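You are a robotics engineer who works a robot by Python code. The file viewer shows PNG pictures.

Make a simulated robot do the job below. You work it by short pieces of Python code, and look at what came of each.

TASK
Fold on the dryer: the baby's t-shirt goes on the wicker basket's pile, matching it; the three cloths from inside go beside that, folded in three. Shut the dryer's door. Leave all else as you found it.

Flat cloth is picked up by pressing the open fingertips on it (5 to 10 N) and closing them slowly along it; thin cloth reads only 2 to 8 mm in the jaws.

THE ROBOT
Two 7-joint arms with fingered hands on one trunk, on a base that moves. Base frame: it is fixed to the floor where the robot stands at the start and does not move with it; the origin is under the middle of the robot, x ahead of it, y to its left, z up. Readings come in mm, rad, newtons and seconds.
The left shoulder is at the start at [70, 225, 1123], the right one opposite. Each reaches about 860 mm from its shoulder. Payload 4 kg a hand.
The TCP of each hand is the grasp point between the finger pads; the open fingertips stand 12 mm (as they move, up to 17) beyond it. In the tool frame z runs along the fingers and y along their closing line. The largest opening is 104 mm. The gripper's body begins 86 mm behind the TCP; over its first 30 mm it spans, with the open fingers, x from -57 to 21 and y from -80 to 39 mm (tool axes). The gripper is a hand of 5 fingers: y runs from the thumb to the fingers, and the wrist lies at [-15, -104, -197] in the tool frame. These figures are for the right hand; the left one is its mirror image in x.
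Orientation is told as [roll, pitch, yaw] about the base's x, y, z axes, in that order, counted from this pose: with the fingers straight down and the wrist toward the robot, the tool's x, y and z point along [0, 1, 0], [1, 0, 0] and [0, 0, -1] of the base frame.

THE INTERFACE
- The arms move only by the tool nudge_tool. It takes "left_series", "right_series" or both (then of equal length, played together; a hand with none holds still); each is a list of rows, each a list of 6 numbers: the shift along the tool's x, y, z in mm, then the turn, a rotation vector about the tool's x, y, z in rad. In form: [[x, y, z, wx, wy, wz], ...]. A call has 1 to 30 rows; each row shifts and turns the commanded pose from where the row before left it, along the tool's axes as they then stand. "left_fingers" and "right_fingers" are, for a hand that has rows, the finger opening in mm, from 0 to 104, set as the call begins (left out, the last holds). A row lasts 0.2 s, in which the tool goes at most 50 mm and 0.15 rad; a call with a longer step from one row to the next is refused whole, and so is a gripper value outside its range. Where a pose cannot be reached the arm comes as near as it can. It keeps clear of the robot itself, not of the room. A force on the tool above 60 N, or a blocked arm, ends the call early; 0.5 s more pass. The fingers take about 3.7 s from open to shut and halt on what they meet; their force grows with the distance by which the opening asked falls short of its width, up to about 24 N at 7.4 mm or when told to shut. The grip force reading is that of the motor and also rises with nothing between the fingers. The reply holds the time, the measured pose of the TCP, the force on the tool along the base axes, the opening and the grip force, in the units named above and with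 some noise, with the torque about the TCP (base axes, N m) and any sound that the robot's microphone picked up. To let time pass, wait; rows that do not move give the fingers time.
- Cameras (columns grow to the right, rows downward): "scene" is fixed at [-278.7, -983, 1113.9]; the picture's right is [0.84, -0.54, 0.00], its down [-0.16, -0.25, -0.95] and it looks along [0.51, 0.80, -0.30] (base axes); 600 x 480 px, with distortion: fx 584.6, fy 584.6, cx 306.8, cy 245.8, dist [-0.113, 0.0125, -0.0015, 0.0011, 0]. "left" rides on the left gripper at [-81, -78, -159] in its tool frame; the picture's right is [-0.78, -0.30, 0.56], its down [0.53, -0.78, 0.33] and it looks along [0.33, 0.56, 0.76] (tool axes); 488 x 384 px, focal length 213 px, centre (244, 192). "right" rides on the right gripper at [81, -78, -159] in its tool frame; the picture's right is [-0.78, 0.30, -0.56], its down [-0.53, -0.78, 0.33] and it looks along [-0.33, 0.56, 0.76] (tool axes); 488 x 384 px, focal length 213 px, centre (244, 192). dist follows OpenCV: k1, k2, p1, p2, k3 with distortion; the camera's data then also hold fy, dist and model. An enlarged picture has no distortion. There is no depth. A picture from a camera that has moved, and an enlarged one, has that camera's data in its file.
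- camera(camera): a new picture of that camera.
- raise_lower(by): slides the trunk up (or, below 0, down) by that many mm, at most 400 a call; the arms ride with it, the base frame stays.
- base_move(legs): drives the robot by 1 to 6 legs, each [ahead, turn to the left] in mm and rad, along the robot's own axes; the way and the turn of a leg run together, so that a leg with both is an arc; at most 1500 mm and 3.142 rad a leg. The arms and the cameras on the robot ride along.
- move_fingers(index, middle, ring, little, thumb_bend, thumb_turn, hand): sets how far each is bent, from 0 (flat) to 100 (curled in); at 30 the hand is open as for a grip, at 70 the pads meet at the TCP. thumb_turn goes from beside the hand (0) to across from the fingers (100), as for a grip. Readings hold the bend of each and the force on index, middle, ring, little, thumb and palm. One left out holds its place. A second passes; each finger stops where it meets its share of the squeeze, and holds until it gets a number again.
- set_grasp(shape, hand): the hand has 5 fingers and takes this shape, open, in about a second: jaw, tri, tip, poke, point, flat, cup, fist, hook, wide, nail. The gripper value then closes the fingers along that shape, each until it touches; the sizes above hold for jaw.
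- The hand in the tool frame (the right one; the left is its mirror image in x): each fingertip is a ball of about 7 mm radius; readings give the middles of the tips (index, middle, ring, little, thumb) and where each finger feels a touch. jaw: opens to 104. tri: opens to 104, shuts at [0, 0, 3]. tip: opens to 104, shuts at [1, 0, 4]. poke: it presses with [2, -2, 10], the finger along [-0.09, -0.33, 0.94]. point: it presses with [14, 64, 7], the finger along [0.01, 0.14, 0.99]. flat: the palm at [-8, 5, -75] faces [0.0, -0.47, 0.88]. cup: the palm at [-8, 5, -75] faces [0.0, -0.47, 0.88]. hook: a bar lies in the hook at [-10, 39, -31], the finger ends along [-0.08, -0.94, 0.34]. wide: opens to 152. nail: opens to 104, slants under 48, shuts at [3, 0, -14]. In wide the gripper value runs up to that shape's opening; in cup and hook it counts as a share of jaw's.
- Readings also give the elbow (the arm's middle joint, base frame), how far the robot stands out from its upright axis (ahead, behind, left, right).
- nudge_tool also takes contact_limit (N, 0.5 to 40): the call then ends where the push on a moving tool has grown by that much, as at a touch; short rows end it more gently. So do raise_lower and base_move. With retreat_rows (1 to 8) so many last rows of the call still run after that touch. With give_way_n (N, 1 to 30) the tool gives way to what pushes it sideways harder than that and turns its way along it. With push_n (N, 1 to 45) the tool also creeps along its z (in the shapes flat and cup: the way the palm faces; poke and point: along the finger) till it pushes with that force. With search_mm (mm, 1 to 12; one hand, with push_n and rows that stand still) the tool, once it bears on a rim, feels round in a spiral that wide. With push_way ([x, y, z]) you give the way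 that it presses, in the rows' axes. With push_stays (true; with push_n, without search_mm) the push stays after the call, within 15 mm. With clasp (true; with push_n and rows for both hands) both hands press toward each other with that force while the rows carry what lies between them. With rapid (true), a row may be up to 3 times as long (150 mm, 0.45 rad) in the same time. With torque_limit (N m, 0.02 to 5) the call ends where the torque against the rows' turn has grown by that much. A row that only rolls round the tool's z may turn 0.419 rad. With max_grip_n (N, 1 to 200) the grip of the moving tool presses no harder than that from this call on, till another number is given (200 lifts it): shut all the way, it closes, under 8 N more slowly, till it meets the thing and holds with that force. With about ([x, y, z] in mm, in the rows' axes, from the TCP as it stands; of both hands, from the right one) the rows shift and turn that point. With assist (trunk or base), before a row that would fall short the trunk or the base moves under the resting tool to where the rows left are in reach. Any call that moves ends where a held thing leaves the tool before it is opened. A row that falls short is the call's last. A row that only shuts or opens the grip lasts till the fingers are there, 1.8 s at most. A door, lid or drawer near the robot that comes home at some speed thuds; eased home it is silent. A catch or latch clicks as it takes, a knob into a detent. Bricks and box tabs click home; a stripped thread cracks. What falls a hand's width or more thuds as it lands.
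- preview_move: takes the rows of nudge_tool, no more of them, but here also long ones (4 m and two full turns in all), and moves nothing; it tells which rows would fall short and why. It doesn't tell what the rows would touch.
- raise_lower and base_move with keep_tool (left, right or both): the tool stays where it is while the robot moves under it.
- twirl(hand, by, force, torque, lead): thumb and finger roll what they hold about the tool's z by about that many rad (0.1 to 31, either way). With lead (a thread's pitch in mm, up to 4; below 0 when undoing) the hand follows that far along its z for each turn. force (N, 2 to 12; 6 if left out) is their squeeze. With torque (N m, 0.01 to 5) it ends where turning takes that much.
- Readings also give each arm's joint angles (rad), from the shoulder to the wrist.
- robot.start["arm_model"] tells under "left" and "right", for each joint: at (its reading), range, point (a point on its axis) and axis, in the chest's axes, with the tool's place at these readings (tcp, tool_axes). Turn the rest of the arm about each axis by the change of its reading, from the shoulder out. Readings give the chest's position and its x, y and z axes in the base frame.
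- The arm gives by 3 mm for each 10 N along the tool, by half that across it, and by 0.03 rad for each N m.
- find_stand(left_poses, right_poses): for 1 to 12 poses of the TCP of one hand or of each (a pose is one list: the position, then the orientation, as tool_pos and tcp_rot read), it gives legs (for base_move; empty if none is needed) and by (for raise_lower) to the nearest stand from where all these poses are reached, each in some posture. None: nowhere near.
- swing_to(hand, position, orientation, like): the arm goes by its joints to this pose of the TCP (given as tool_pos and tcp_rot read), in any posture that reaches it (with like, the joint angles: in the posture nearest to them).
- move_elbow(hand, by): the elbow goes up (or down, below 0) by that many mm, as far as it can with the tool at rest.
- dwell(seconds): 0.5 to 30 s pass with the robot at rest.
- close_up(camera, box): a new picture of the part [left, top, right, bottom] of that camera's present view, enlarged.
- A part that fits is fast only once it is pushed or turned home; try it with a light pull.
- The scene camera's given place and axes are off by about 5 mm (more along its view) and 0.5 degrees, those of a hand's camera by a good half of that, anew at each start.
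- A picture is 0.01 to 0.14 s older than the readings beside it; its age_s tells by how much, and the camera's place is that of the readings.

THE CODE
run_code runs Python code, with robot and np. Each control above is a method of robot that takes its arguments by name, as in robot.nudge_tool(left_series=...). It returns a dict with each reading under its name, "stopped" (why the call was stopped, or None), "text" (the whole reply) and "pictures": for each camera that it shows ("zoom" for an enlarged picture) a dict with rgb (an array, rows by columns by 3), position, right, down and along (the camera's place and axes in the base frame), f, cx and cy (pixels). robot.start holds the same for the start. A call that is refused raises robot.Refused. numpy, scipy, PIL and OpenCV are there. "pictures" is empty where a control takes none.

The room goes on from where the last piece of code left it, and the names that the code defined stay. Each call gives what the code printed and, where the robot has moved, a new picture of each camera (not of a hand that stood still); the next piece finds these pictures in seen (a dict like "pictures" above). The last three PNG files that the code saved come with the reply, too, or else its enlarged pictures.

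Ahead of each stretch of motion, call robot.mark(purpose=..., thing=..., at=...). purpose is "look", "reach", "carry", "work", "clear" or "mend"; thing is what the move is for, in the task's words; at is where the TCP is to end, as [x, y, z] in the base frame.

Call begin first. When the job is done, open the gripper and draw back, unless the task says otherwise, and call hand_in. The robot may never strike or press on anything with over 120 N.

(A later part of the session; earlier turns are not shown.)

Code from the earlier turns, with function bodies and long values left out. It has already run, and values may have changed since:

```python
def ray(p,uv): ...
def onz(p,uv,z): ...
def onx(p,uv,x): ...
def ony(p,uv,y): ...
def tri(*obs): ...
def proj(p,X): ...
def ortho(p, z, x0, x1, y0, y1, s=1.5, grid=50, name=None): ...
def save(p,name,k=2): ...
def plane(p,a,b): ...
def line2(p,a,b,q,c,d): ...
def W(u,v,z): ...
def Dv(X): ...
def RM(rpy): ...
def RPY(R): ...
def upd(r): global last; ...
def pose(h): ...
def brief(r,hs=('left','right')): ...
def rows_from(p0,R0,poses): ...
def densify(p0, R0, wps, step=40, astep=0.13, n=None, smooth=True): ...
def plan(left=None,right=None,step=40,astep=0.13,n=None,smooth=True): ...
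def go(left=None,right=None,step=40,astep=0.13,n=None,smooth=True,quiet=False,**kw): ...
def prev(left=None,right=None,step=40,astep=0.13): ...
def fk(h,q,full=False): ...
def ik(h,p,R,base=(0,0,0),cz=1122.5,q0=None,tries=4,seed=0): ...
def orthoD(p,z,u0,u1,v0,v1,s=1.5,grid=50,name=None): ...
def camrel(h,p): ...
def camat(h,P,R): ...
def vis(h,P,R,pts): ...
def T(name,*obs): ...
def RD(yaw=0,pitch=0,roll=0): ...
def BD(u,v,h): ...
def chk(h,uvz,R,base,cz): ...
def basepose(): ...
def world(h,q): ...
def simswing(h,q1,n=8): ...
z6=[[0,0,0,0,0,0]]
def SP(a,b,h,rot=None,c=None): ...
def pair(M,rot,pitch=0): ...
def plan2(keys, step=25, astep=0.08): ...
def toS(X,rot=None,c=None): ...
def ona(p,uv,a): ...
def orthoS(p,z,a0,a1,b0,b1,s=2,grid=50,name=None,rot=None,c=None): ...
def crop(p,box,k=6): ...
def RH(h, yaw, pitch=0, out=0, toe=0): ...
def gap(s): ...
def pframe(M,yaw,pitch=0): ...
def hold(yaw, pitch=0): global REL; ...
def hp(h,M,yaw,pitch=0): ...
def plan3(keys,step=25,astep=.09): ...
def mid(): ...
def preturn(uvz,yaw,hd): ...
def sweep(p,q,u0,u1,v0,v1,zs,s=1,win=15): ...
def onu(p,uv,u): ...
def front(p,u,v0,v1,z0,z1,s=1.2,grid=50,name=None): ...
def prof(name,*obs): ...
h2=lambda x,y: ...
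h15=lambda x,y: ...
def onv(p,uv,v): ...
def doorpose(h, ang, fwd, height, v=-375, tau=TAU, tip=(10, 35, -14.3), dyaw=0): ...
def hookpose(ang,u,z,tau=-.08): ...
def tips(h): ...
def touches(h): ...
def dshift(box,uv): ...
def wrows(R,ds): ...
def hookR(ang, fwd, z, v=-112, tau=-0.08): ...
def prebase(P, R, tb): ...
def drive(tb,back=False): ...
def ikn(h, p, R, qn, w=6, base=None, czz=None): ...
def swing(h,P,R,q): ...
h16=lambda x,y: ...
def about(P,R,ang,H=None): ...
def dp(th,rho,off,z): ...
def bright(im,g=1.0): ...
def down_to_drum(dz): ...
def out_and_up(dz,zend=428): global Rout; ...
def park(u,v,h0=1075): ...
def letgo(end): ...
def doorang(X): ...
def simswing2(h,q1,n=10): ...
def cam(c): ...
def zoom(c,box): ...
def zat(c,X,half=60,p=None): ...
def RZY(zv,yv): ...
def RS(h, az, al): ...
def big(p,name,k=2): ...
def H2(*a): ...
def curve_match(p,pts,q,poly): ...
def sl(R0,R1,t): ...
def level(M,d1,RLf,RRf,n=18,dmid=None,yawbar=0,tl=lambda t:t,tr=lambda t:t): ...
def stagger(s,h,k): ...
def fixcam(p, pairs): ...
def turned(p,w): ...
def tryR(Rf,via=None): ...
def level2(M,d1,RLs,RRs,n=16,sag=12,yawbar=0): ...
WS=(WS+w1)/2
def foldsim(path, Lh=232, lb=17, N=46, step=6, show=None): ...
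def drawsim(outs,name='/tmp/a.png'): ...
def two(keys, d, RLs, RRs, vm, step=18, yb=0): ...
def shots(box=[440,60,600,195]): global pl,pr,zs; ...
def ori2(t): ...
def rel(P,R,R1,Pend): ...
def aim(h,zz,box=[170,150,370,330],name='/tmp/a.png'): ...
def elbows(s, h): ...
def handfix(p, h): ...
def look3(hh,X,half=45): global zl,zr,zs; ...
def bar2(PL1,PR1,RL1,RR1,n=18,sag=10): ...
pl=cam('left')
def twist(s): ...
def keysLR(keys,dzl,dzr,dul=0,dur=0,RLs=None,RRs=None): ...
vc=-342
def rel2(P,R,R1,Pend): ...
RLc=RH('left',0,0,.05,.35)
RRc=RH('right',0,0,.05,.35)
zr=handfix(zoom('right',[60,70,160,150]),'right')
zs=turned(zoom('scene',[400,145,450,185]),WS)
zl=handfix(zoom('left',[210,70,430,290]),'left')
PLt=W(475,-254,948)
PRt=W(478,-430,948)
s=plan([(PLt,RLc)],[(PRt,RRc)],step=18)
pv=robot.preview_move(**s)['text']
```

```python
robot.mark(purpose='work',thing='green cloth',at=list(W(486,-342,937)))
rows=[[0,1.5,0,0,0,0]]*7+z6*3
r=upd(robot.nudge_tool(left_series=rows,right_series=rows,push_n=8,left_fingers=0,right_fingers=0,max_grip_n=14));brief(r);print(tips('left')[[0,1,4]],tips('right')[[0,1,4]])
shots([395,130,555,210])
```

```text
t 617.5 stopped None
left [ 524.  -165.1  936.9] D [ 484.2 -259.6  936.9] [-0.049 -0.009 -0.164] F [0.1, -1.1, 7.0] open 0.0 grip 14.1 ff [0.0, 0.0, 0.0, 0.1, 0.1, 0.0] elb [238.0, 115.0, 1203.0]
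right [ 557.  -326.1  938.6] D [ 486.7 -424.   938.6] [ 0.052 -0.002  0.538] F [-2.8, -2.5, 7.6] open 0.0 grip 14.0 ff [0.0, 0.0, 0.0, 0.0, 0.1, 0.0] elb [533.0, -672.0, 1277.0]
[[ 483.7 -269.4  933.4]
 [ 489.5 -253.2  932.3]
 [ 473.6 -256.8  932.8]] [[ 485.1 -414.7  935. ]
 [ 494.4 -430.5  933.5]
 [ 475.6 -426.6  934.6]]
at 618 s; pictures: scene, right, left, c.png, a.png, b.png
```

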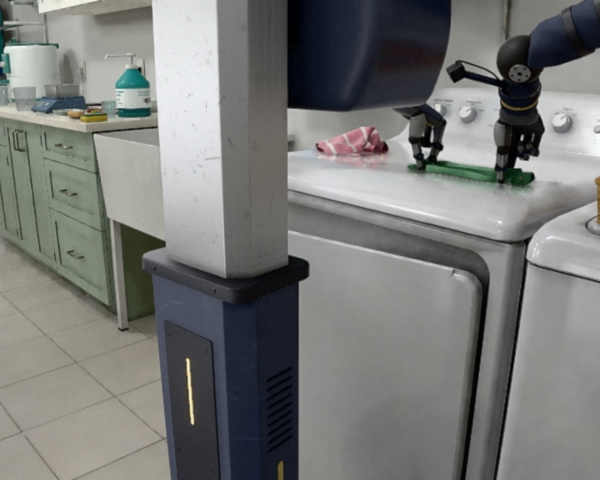

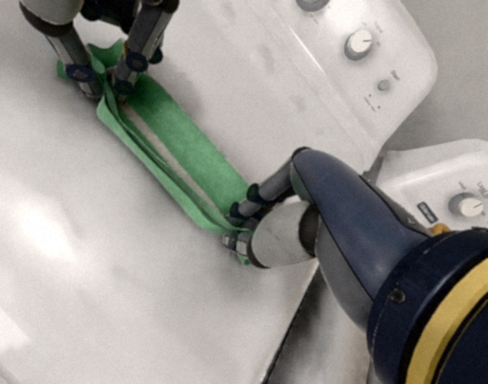

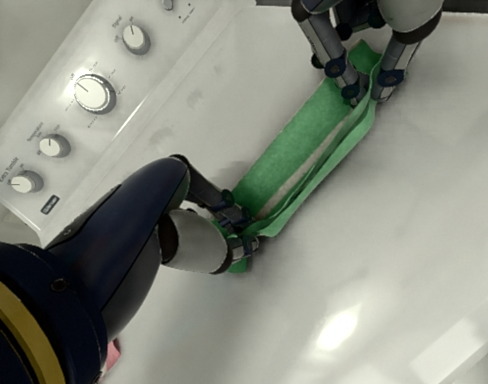

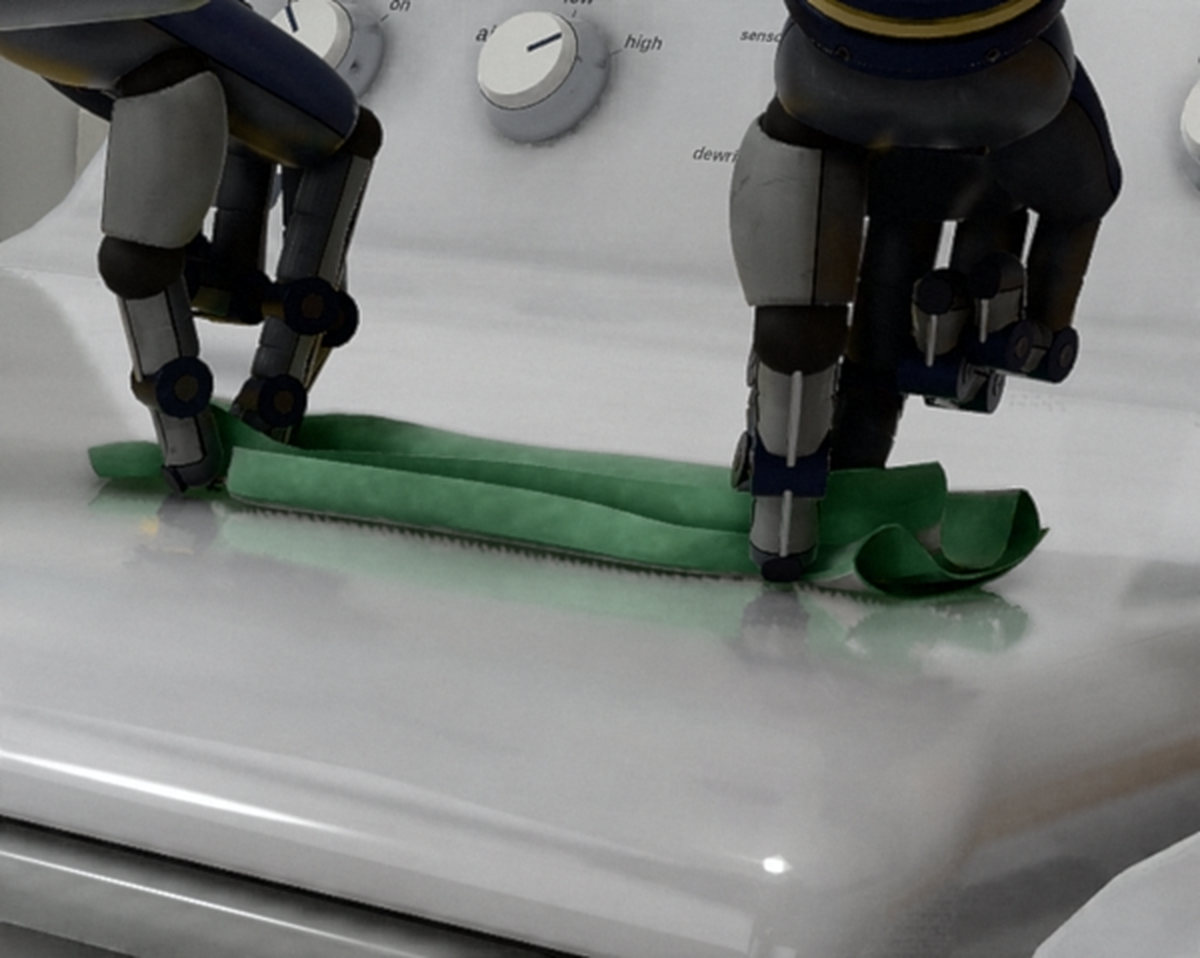

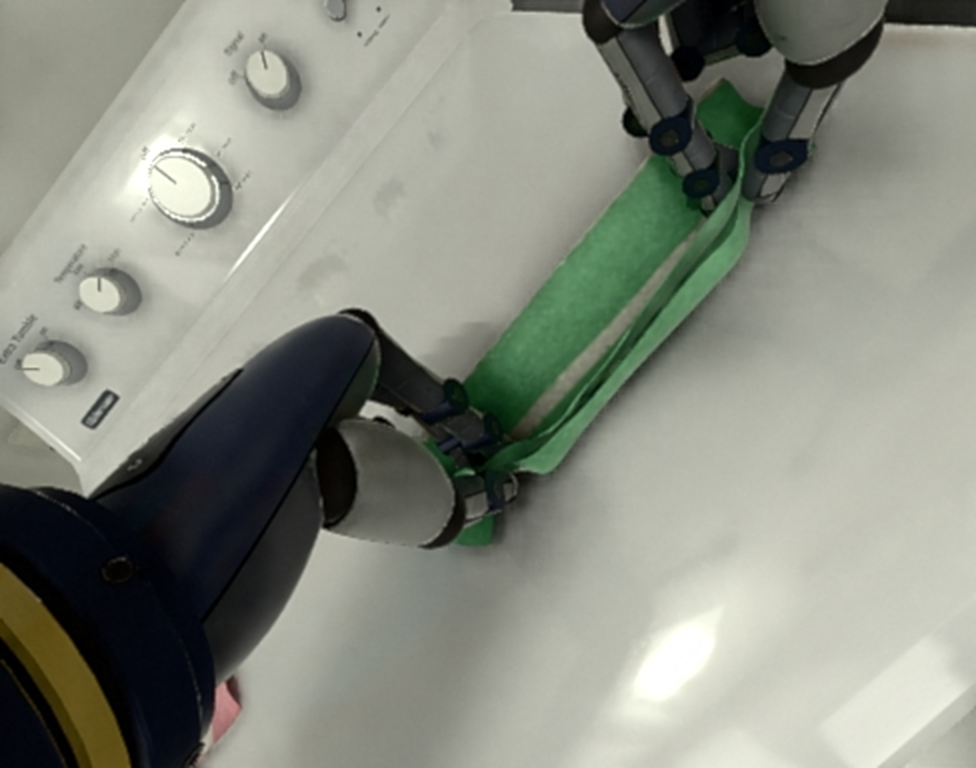

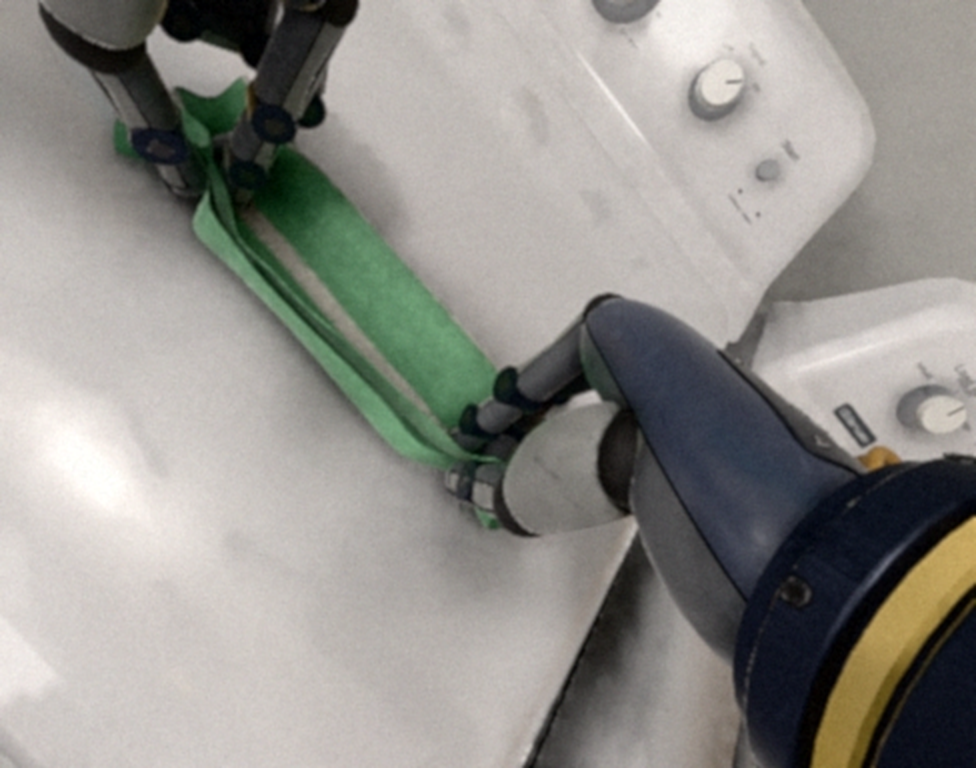

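```python
M0=hold(0);bp=basepose();print(bp,Dv(M0))
for hd in (-.38,-.45):
    Mp,yp=preturn((540,-782,1100),0,hd);print(hd,Dv(Mp),yp)
Mp,yp=preturn((540,-782,1100),0,-.38)
s=plan3([(M0,0),(M0+W(3,0,18),0),(M0+W(18,0,55),0),(M0+W(45,-5,100),yp*.15),(Mp,yp)],step=22)
pv=robot.preview_move(**s)['text'];print(pv[:300],gap(s).min(),len(s['left_series']));elbows(s,'right');elbows(s,'left')
```

```text
[   2.222 -409.96     0.109] [ 485.417 -341.804  937.75 ]
-0.38 [ 651.737 -485.781 1100.   ] 0.489
-0.45 [ 655.45  -440.166 1100.   ] 0.5589999999999999
every row is in reach
left fingertips at the last pose, as now bent (base frame): [[686.0, -298.0, 1089.0], [680.0, -282.0, 1089.0], [664.0, -267.0, 1153.0], [660.0, -257.0, 1158.0], [670.0, -295.0, 1090.0]]
right fingertips at the last pose, as now bent (base frame): [[778.0, -415.0, 1094.0], [794. 16.0 16
right margin 0.41 err 0.0 lowest elbow 1291 end q [ 1.91  0.7  -2.05  1.23  2.19 -0.83 -0.4 ] [ 368. -797. 1334.]
left margin 0.46 err 0.0 lowest elbow 1213 end q [ 1.64  0.12 -1.54  1.43  1.   -1.43  1.38] [ 372. -123. 1279.]
at 618 s; pictures: scene
```

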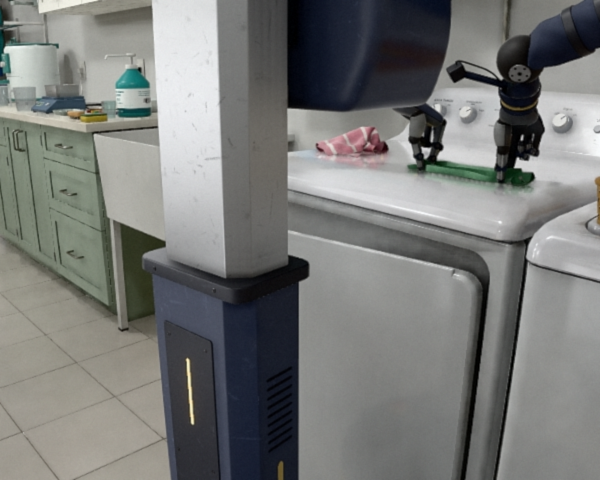

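```python
for hd in (-.38,-.45):
    Mq,yq=preturn((605,-782,960),0,hd)
    for pt in (0,.3):
        s2=plan3([(M0,0),(Mq,yq,pt)],step=40);print(hd,pt,robot.preview_move(**s2)['text'][:150].split('\n')[0]);elbows(s2,'right');elbows(s2,'left')
robot.mark(purpose='carry',thing='green cloth',at=list(W(600,-782,960)))
r=upd(robot.nudge_tool(**{k:v[:7] for k,v in s.items()}));brief(r)
shots([420,80,580,200])
```

```text
-0.38 0 every row is in reach
right margin 0.37 err 0.1 lowest elbow 1243 end q [ 1.56  0.44 -2.    0.76  2.35 -0.74 -0.7 ] [ 414. -716. 1243.]
left margin 0.50 err 0.1 lowest elbow 1191 end q [ 1.38  0.09 -1.6   1.15  0.81 -1.16  1.28] [ 369. -132. 1193.]
-0.38 0.3 right hand would fall short: row 8 (row 8: the arm is stretched; short by 19.0 mm and 0.035 rad; no clear posture reaches the last pose from here; it 
right margin 0.10 err 16.7 lowest elbow 1215 end q [ 1.47  0.12 -1.94  0.13  2.3  -1.22 -0.76] [ 424. -610. 1215.]
left margin 0.43 err 0.1 lowest elbow 1200 end q [ 1.43  0.03 -1.58  0.87  1.25 -1.13  0.99] [ 373. -153. 1207.]
-0.45 0 every row is in reach
right margin 0.42 err 0.2 lowest elbow 1228 end q [ 1.51  0.29 -1.92  0.58  2.34 -0.82 -0.76] [ 423. -667. 1228.]
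left margin 0.53 err 0.1 lowest elbow 1194 end q [ 1.39  0.21 -1.6   1.25  0.8  -1.19  1.34] [ 362.  -96. 1195.]
-0.45 0.3 right hand would fall short: row 8 (row 8: the arm is stretched; short by 30.0 mm and 0.07 rad; no clear posture reaches the last pose from here; it d
right margin 0.09 err 29.2 lowest elbow 1215 end q [ 1.47  0.04 -1.89  0.13  2.24 -1.19 -0.75] [ 422. -584. 1215.]
left margin 0.56 err 0.1 lowest elbow 1203 end q [ 1.43  0.16 -1.59  1.    1.23 -1.14  1.07] [ 367. -110. 1209.]
t 620.3 stopped None
left [ 581.  -180.8 1041.3] D [ 537.3 -285.7 1041.3] [-0.052 -0.003 -0.023] F [0.7, 1.2, 2.8] open 0.0 grip 14.4 ff [0.1, 0.1, 0.0, 0.0, 0.1, 0.1] elb [284.0, 90.0, 1255.0]
right [ 636.2 -338.4 1044. ] D [ 562.2 -450.8 1044. ] [ 0.054 -0.003  0.672] F [0.0, -0.1, 0.7] open 0.0 grip 13.9 ff [0.1, 0.0, 0.1, 0.0, 0.1, 0.1] elb [510.0, -711.0, 1344.0]
at 621 s; pictures: scene, right, left, c.png, a.png, b.png
```

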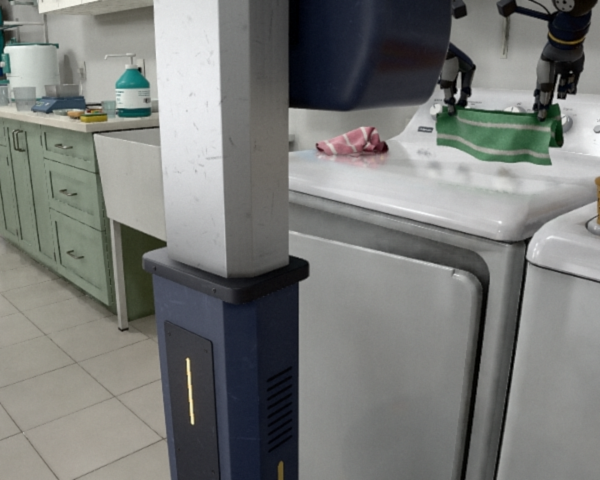

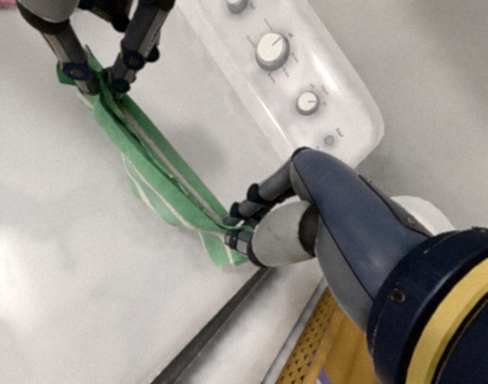

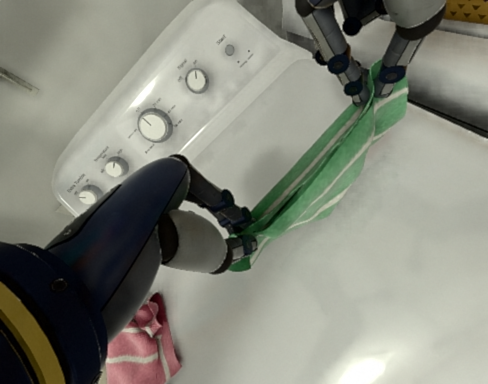

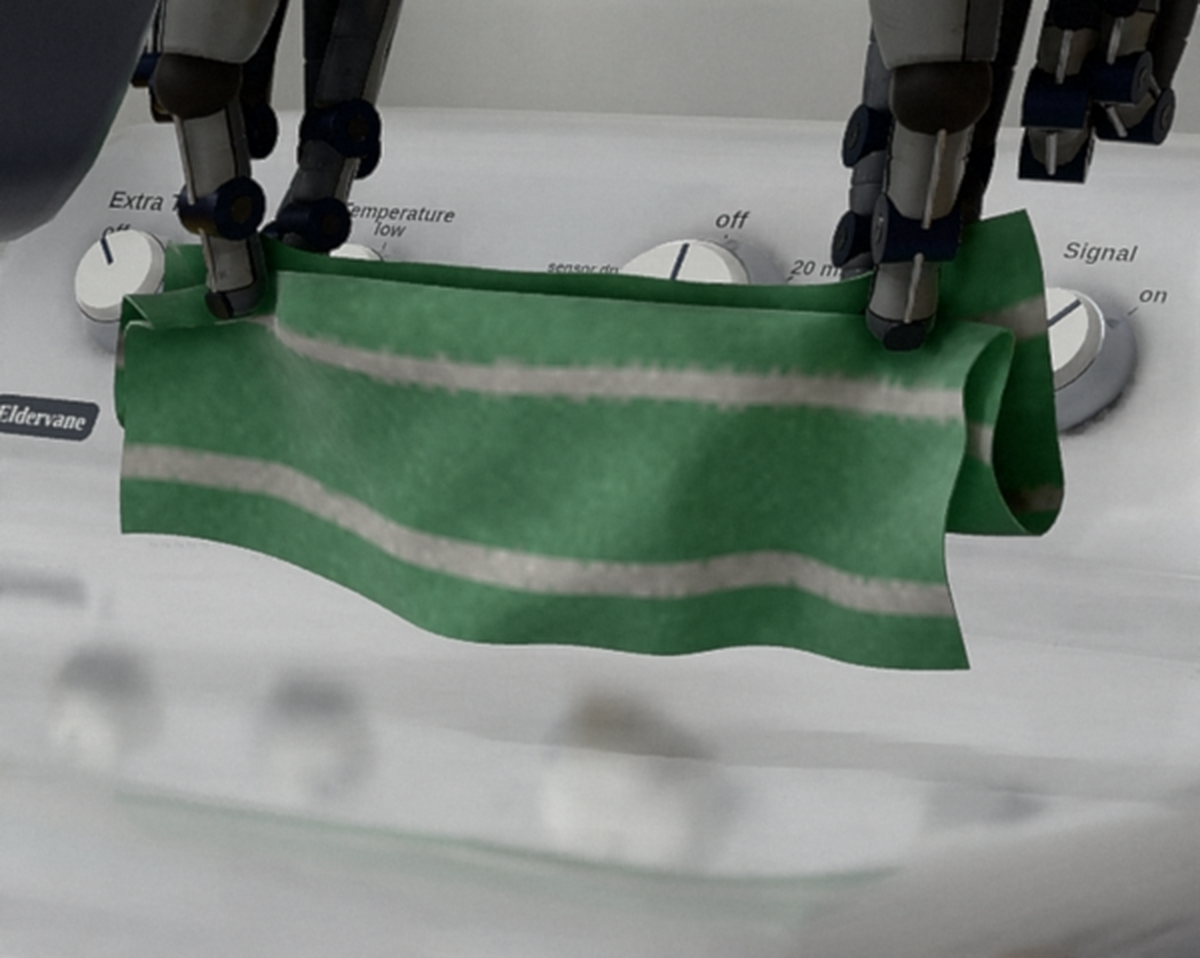

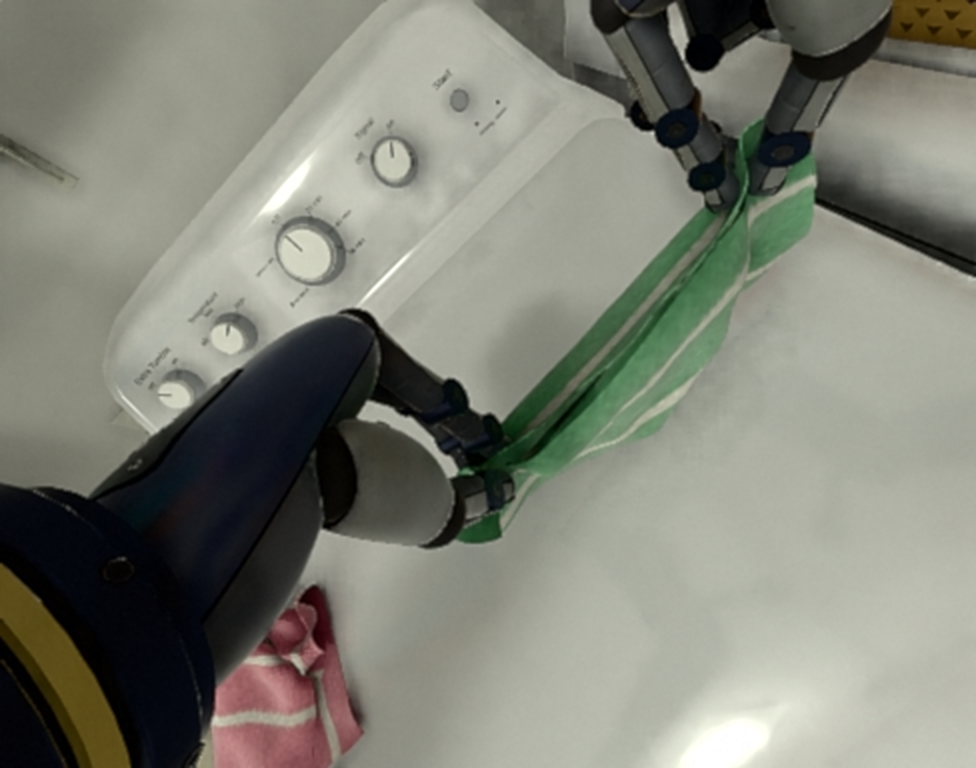

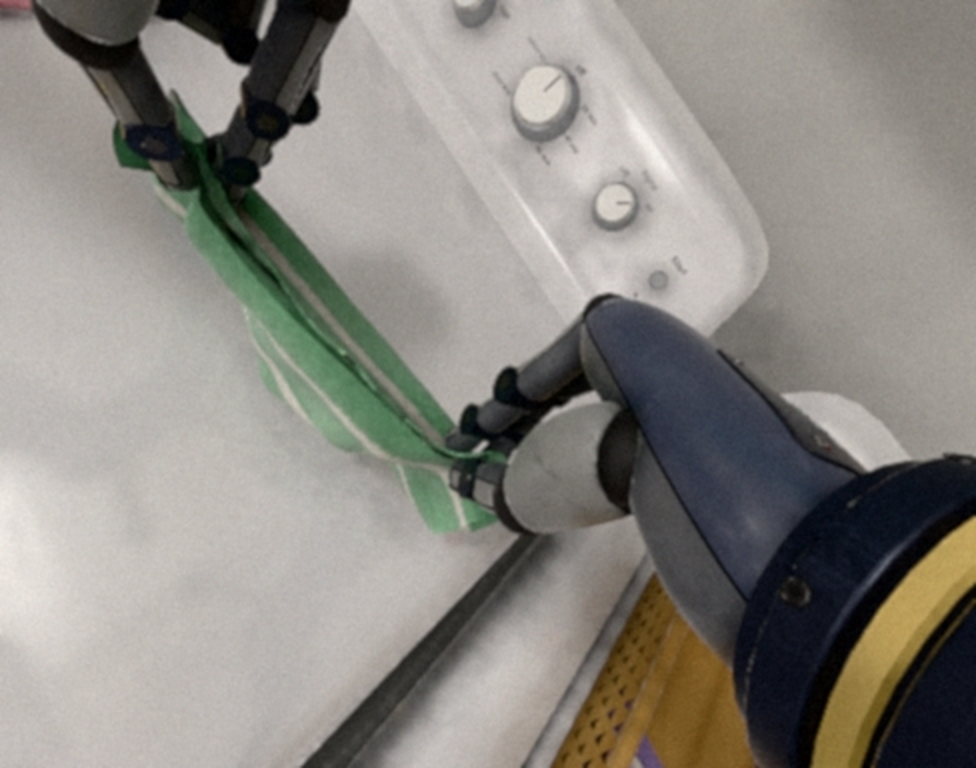

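```python
r=upd(robot.nudge_tool(**{k:v[7:] for k,v in s.items()}));brief(r)
if not r['stopped']:
    r=upd(robot.base_move(legs=[[0,float(-.38-bp[2])]]));brief(r);print(basepose(),Dv(mid()))
    pl=cam('left');pr=cam('right');big(pl,'/tmp/a.png');big(pr,'/tmp/b.png');zs=turned(zoom('scene',[480,40,600,200]),WS);big(zs,'/tmp/c.png')
```

```text
t 623.0 stopped None
left [ 680.  -291.  1093.9] D [ 614.  -412.3 1093.9] [-0.047 -0.005  0.328] F [0.1, 0.7, 0.3] open 0.0 grip 13.7 ff [0.0, 0.1, 0.0, 0.0, 0.0, 0.0] elb [386.0, -54.0, 1286.0]
right [ 783.5 -420.6 1097.1] D [ 691.6 -558.9 1097.1] [0.054 0.004 1.021] F [0.0, -2.4, 0.3] open 0.0 grip 13.4 ff [0.0, 0.0, 0.0, 0.0, 0.0, 0.1] elb [514.0, -723.0, 1306.0]
t 625.5 stopped None
left [ 662.9 -586.5 1093.2] D [ 542.3 -699.5 1093.2] [-0.047 -0.005 -0.159] F [-1.4, 0.5, 0.7] open 0.0 grip 14.3 ff [0.1, 0.1, 0.0, 0.1, 0.0, 0.0] elb [515.0, -239.0, 1286.0]
right [ 694.2 -749.4 1096.5] D [ 542.8 -865.4 1096.5] [0.052 0.002 0.543] F [-0.7, -1.1, 2.0] open 0.0 grip 13.9 ff [0.1, 0.0, 0.0, 0.0, 0.0, 0.1] elb [314.0, -889.0, 1310.0]
[   0.406 -408.802   -0.372] [ 542.54  -782.456 1094.85 ]
at 626 s; pictures: scene, right, left, a.png, b.png, c.png
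```

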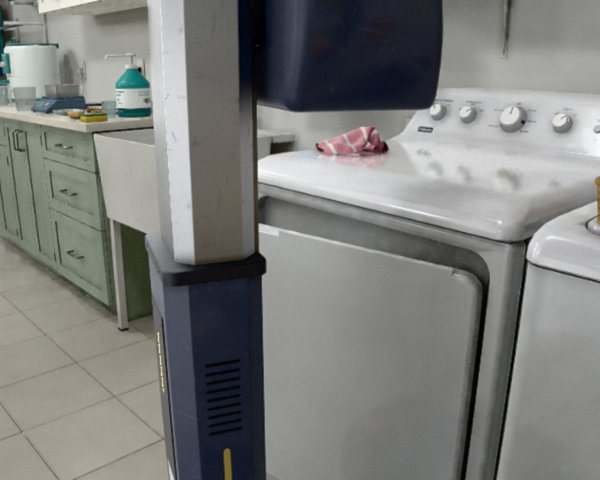

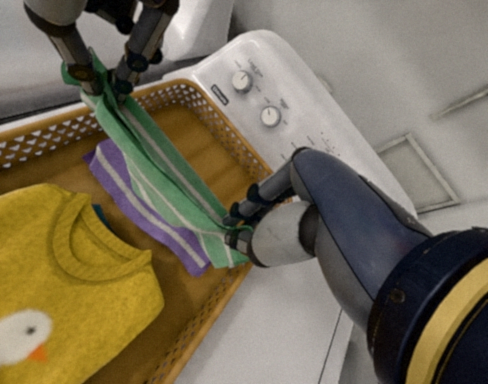

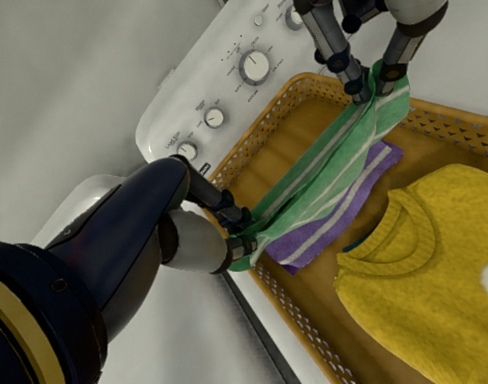

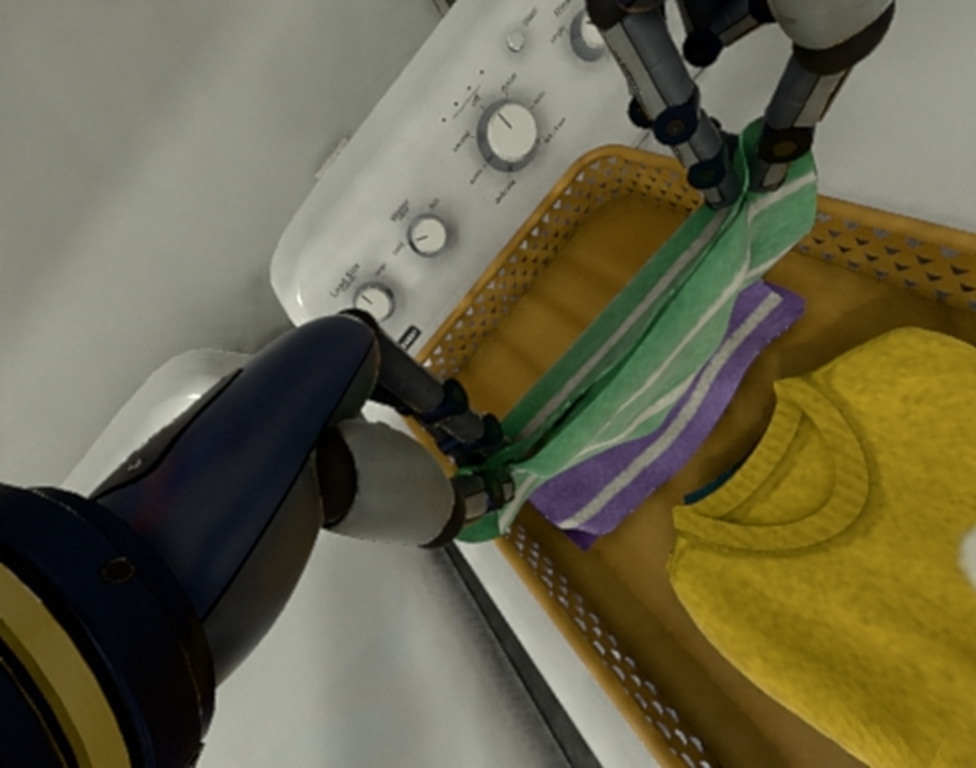

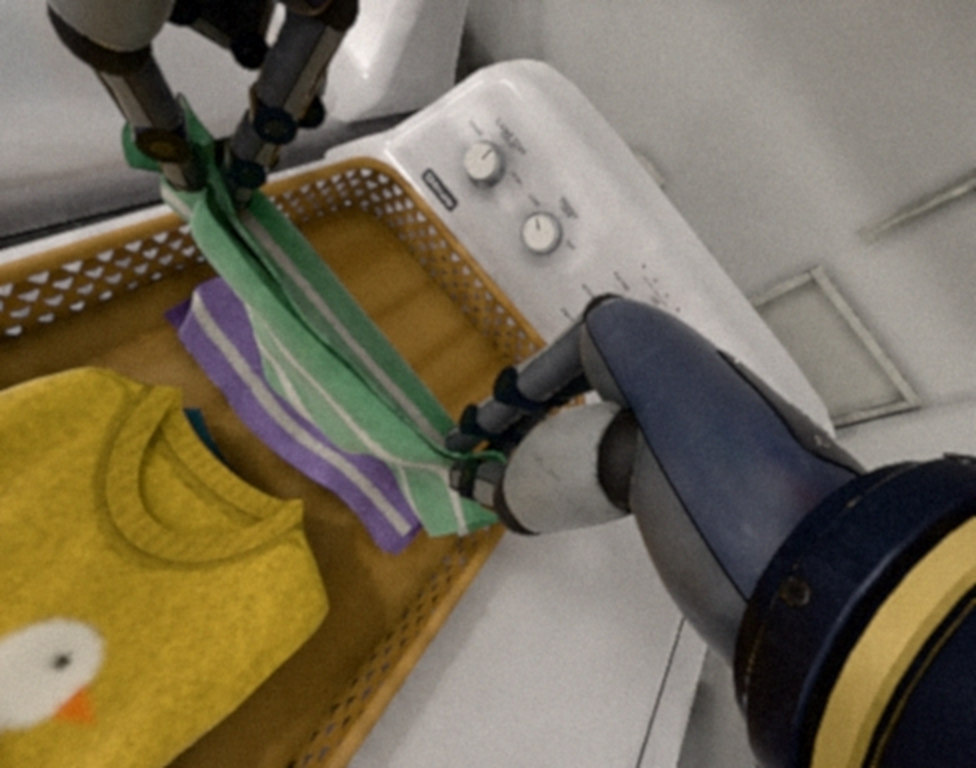

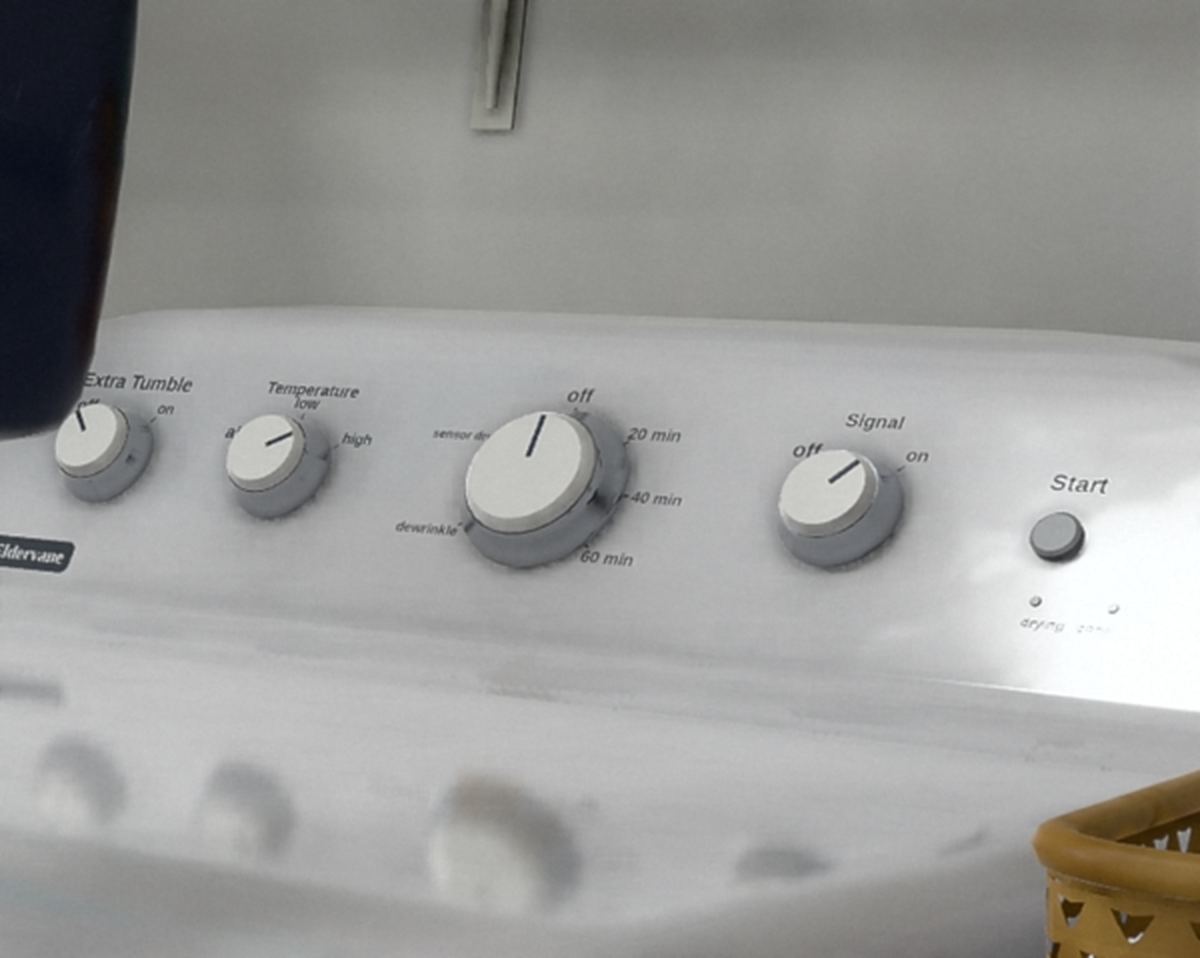

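```python
plf=handfix(pl,'left');prf=handfix(pr,'right')
T('purple near L',(plf,H2(587,549)),(prf,H2(165,315)))
T('purple near R',(plf,H2(804,301)),(prf,H2(393,553)))
T('purple stripe L',(plf,H2(567,526)),(prf,H2(196,305)))
T('purple stripe R',(plf,H2(775,297)),(prf,H2(404,530)))
T('collar L',(plf,H2(673,508)),(prf,H2(181,387)))
T('collar R',(plf,H2(776,381)),(prf,H2(302,500)))
T('teal',(plf,H2(685,497)),(prf,H2(198,409)))
T('flap R corner',(plf,H2(812,228)),(prf,H2(430,535)))
T('flap s5 R',(plf,H2(816,178)),(prf,H2(463,532)))
T('flap bulge',(plf,H2(660,428)),(prf,H2(272,392)))
print('rim L',[Dv(onz(plf,H2(*p),990)).round() for p in [(505,555),(640,745)]],'rim R',[Dv(onz(prf,H2(*p),990)).round() for p in [(480,555),(400,680)]])
print('floor L',[Dv(onz(prf,H2(*p),931)).round() for p in [(0,340),(170,275)]],'floor R',[Dv(onz(plf,H2(*p),931)).round() for p in [(815,262),(970,305)]])
print(tips('left')[[0,1,4]],tips('right')[[0,1,4]])
```

```text
purple near L D [ 528.  -673.9  938. ] [1.8, 1.8]
purple near R D [ 535.6 -903.5  932.3] [4.0, 4.0]
purple stripe L D [ 551.  -672.6  931.2] [2.8, 2.8]
purple stripe R D [ 552.9 -898.4  931.1] [3.7, 3.7]
collar L D [ 496.1 -737.7  985.7] [1.9, 1.9]
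collar R D [ 502.7 -829.5  984.2] [2.5, 2.5]
teal D [ 499.2 -747.2  964.7] [2.5, 2.5]
flap R corner D [ 528.4 -890.1 1030.9] [2.8, 2.8]
flap s5 R D [ 531.9 -894.9 1058.5] [2.8, 2.8]
flap bulge D [ 529.6 -768.5  991.7] [2.5, 2.5]
rim L [array([ 550., -641.,  990.]), array([ 435., -641.,  990.])] rim R [array([ 556., -937.,  990.]), array([ 473., -941.,  990.])]
floor L [array([ 452., -646.,  931.]), array([ 549., -646.,  931.])] floor R [array([ 553., -933.,  931.]), array([ 470., -940.,  931.])]
[[ 541.9 -708.  1089.6]
 [ 548.6 -692.7 1088.4]
 [ 532.4 -695.5 1091. ]] [[ 541.2 -856.2 1092.9]
 [ 547.5 -872.7 1093.1]
 [ 533.7 -867.7 1093.5]]
at 626 s; pictures: none, as the robot has not moved
```

```python
M0=hold(0);vb=-786
keys=[(M0,0),(W(526,vb,1058),0),(W(528,vb,1040),0),(W(547,vb,1012),0),(W(571,vb,990),0),(W(592,vb,969),0),(W(602,vb,959),0)]
s=plan3(keys,step=11)
pv=robot.preview_move(**s)['text'];print(pv[:100],gap(s).min(),len(s['left_series']));elbows(s,'right');elbows(s,'left')
s2=plan3(keys+[(W(630,vb,965),0)],step=30);print(robot.preview_move(**s2)['text'][:200]);elbows(s2,'right')
if pv.startswith('every'):
    r=upd(robot.nudge_tool(**s));brief(r)
    pl=cam('left');pr=cam('right');big(pl,'/tmp/a.png');big(pr,'/tmp/b.png')
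```

```text
every row is in reach
left fingertips at the last pose, as now bent (base frame): [[724.0, -587.0, 9 17.0 16
right margin 0.64 err 0.0 lowest elbow 1231 end q [ 1.51  0.47 -1.86  0.76  2.21 -0.79 -0.67] [ 216. -878. 1231.]
left margin 0.46 err 0.0 lowest elbow 1213 end q [ 1.45  0.05 -1.72  1.11  0.91 -1.1   1.33] [ 452. -345. 1213.]
every row is in reach
left fingertips at the last pose, as now bent (base frame): [[751.0, -582.0, 960.0], [754.0, -565.0, 959.0], [750.0, -545.0, 1028.0], [749.0, -532.0, 1032.0], [739.0, -571.0, 961
right margin 0.42 err 0.3 lowest elbow 1221 end q [ 1.48  0.31 -1.83  0.45  2.29 -0.9  -0.8 ] [ 250. -836. 1221.]
t 629.9 stopped None
left [ 722.1 -578.1  957.5] D [ 602.  -702.3  957.5] [-0.045 -0.005 -0.162] F [0.3, 0.9, 3.8] open 0.0 grip 13.8 ff [0.1, 0.0, 0.0, 0.0, 0.0, 0.1] elb [511.0, -253.0, 1210.0]
right [ 754.3 -741.6  961.2] D [ 603.3 -868.9  961.2] [0.052 0.002 0.543] F [-2.9, 0.3, 1.3] open 0.0 grip 14.1 ff [0.0, 0.0, 0.0, 0.0, 0.1, 0.0] elb [375.0, -827.0, 1225.0]
at 630 s; pictures: scene, right, left, a.png, b.png
```

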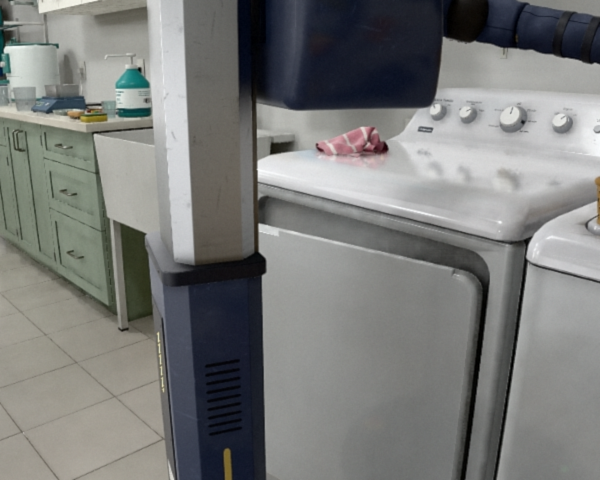

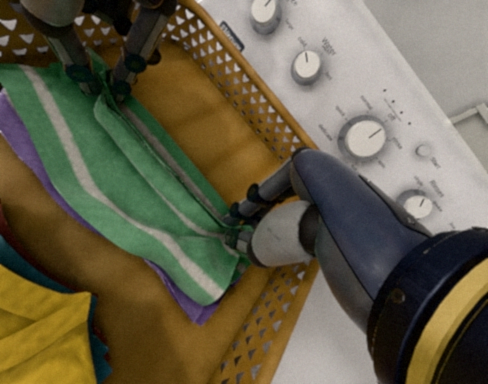

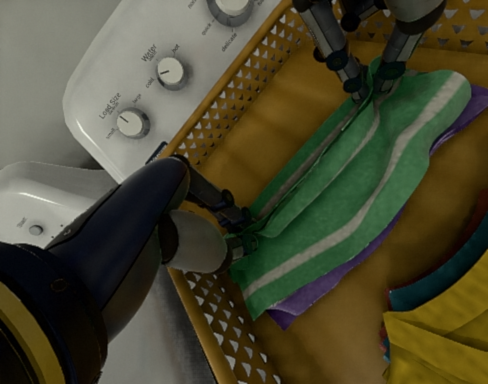

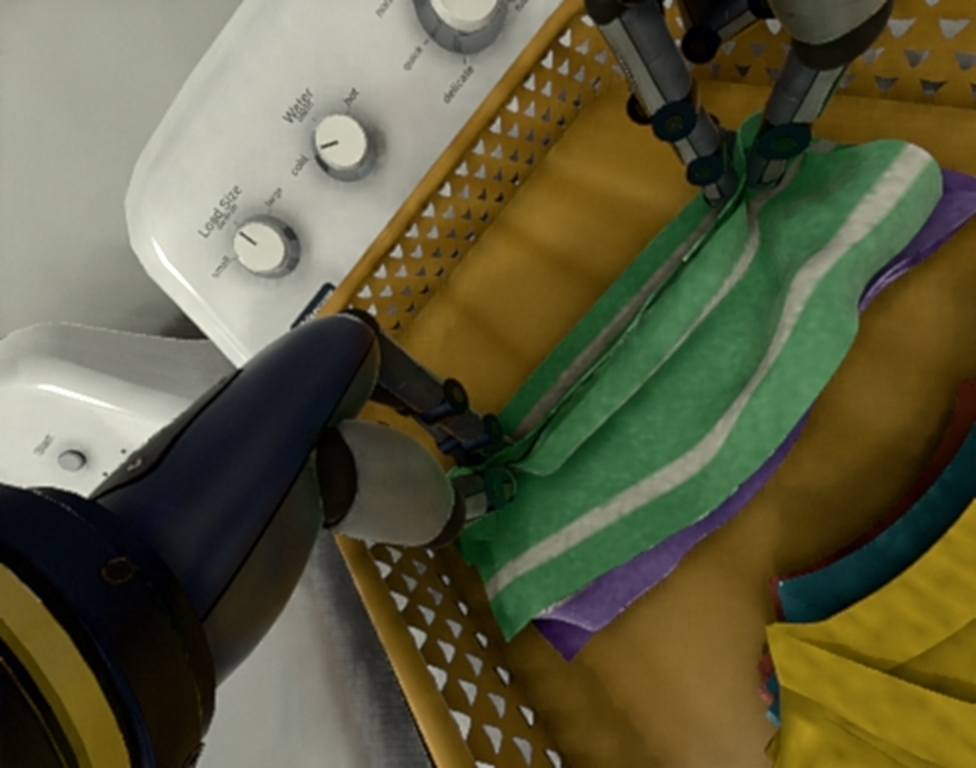

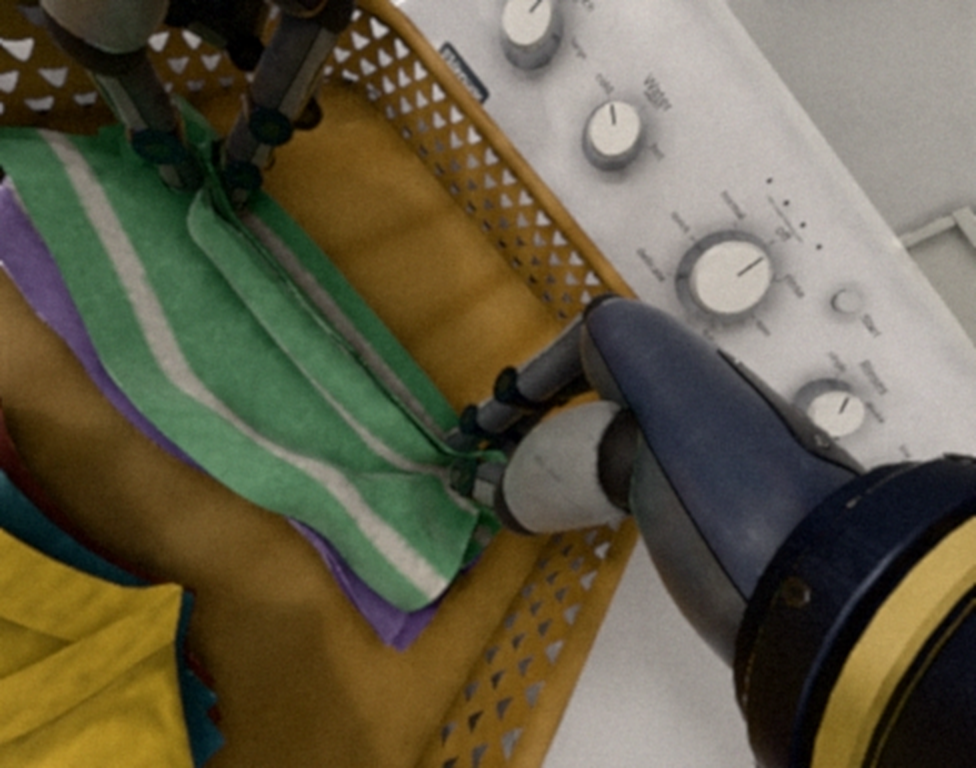

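```python
zl=handfix(zoom('left',[215,40,488,340]),'left');zr=handfix(zoom('right',[0,30,270,330]),'right')
orthoD(zl,945,490,680,-930,-630,3,25,'/tmp/a.png');orthoD(zr,945,490,680,-930,-630,3,25,'/tmp/b.png')
z3=zoom('right',[50,30,150,130]);big(z3,'/tmp/c.png')
```

```text
at 630 s; pictures: a.png, b.png, c.png
```

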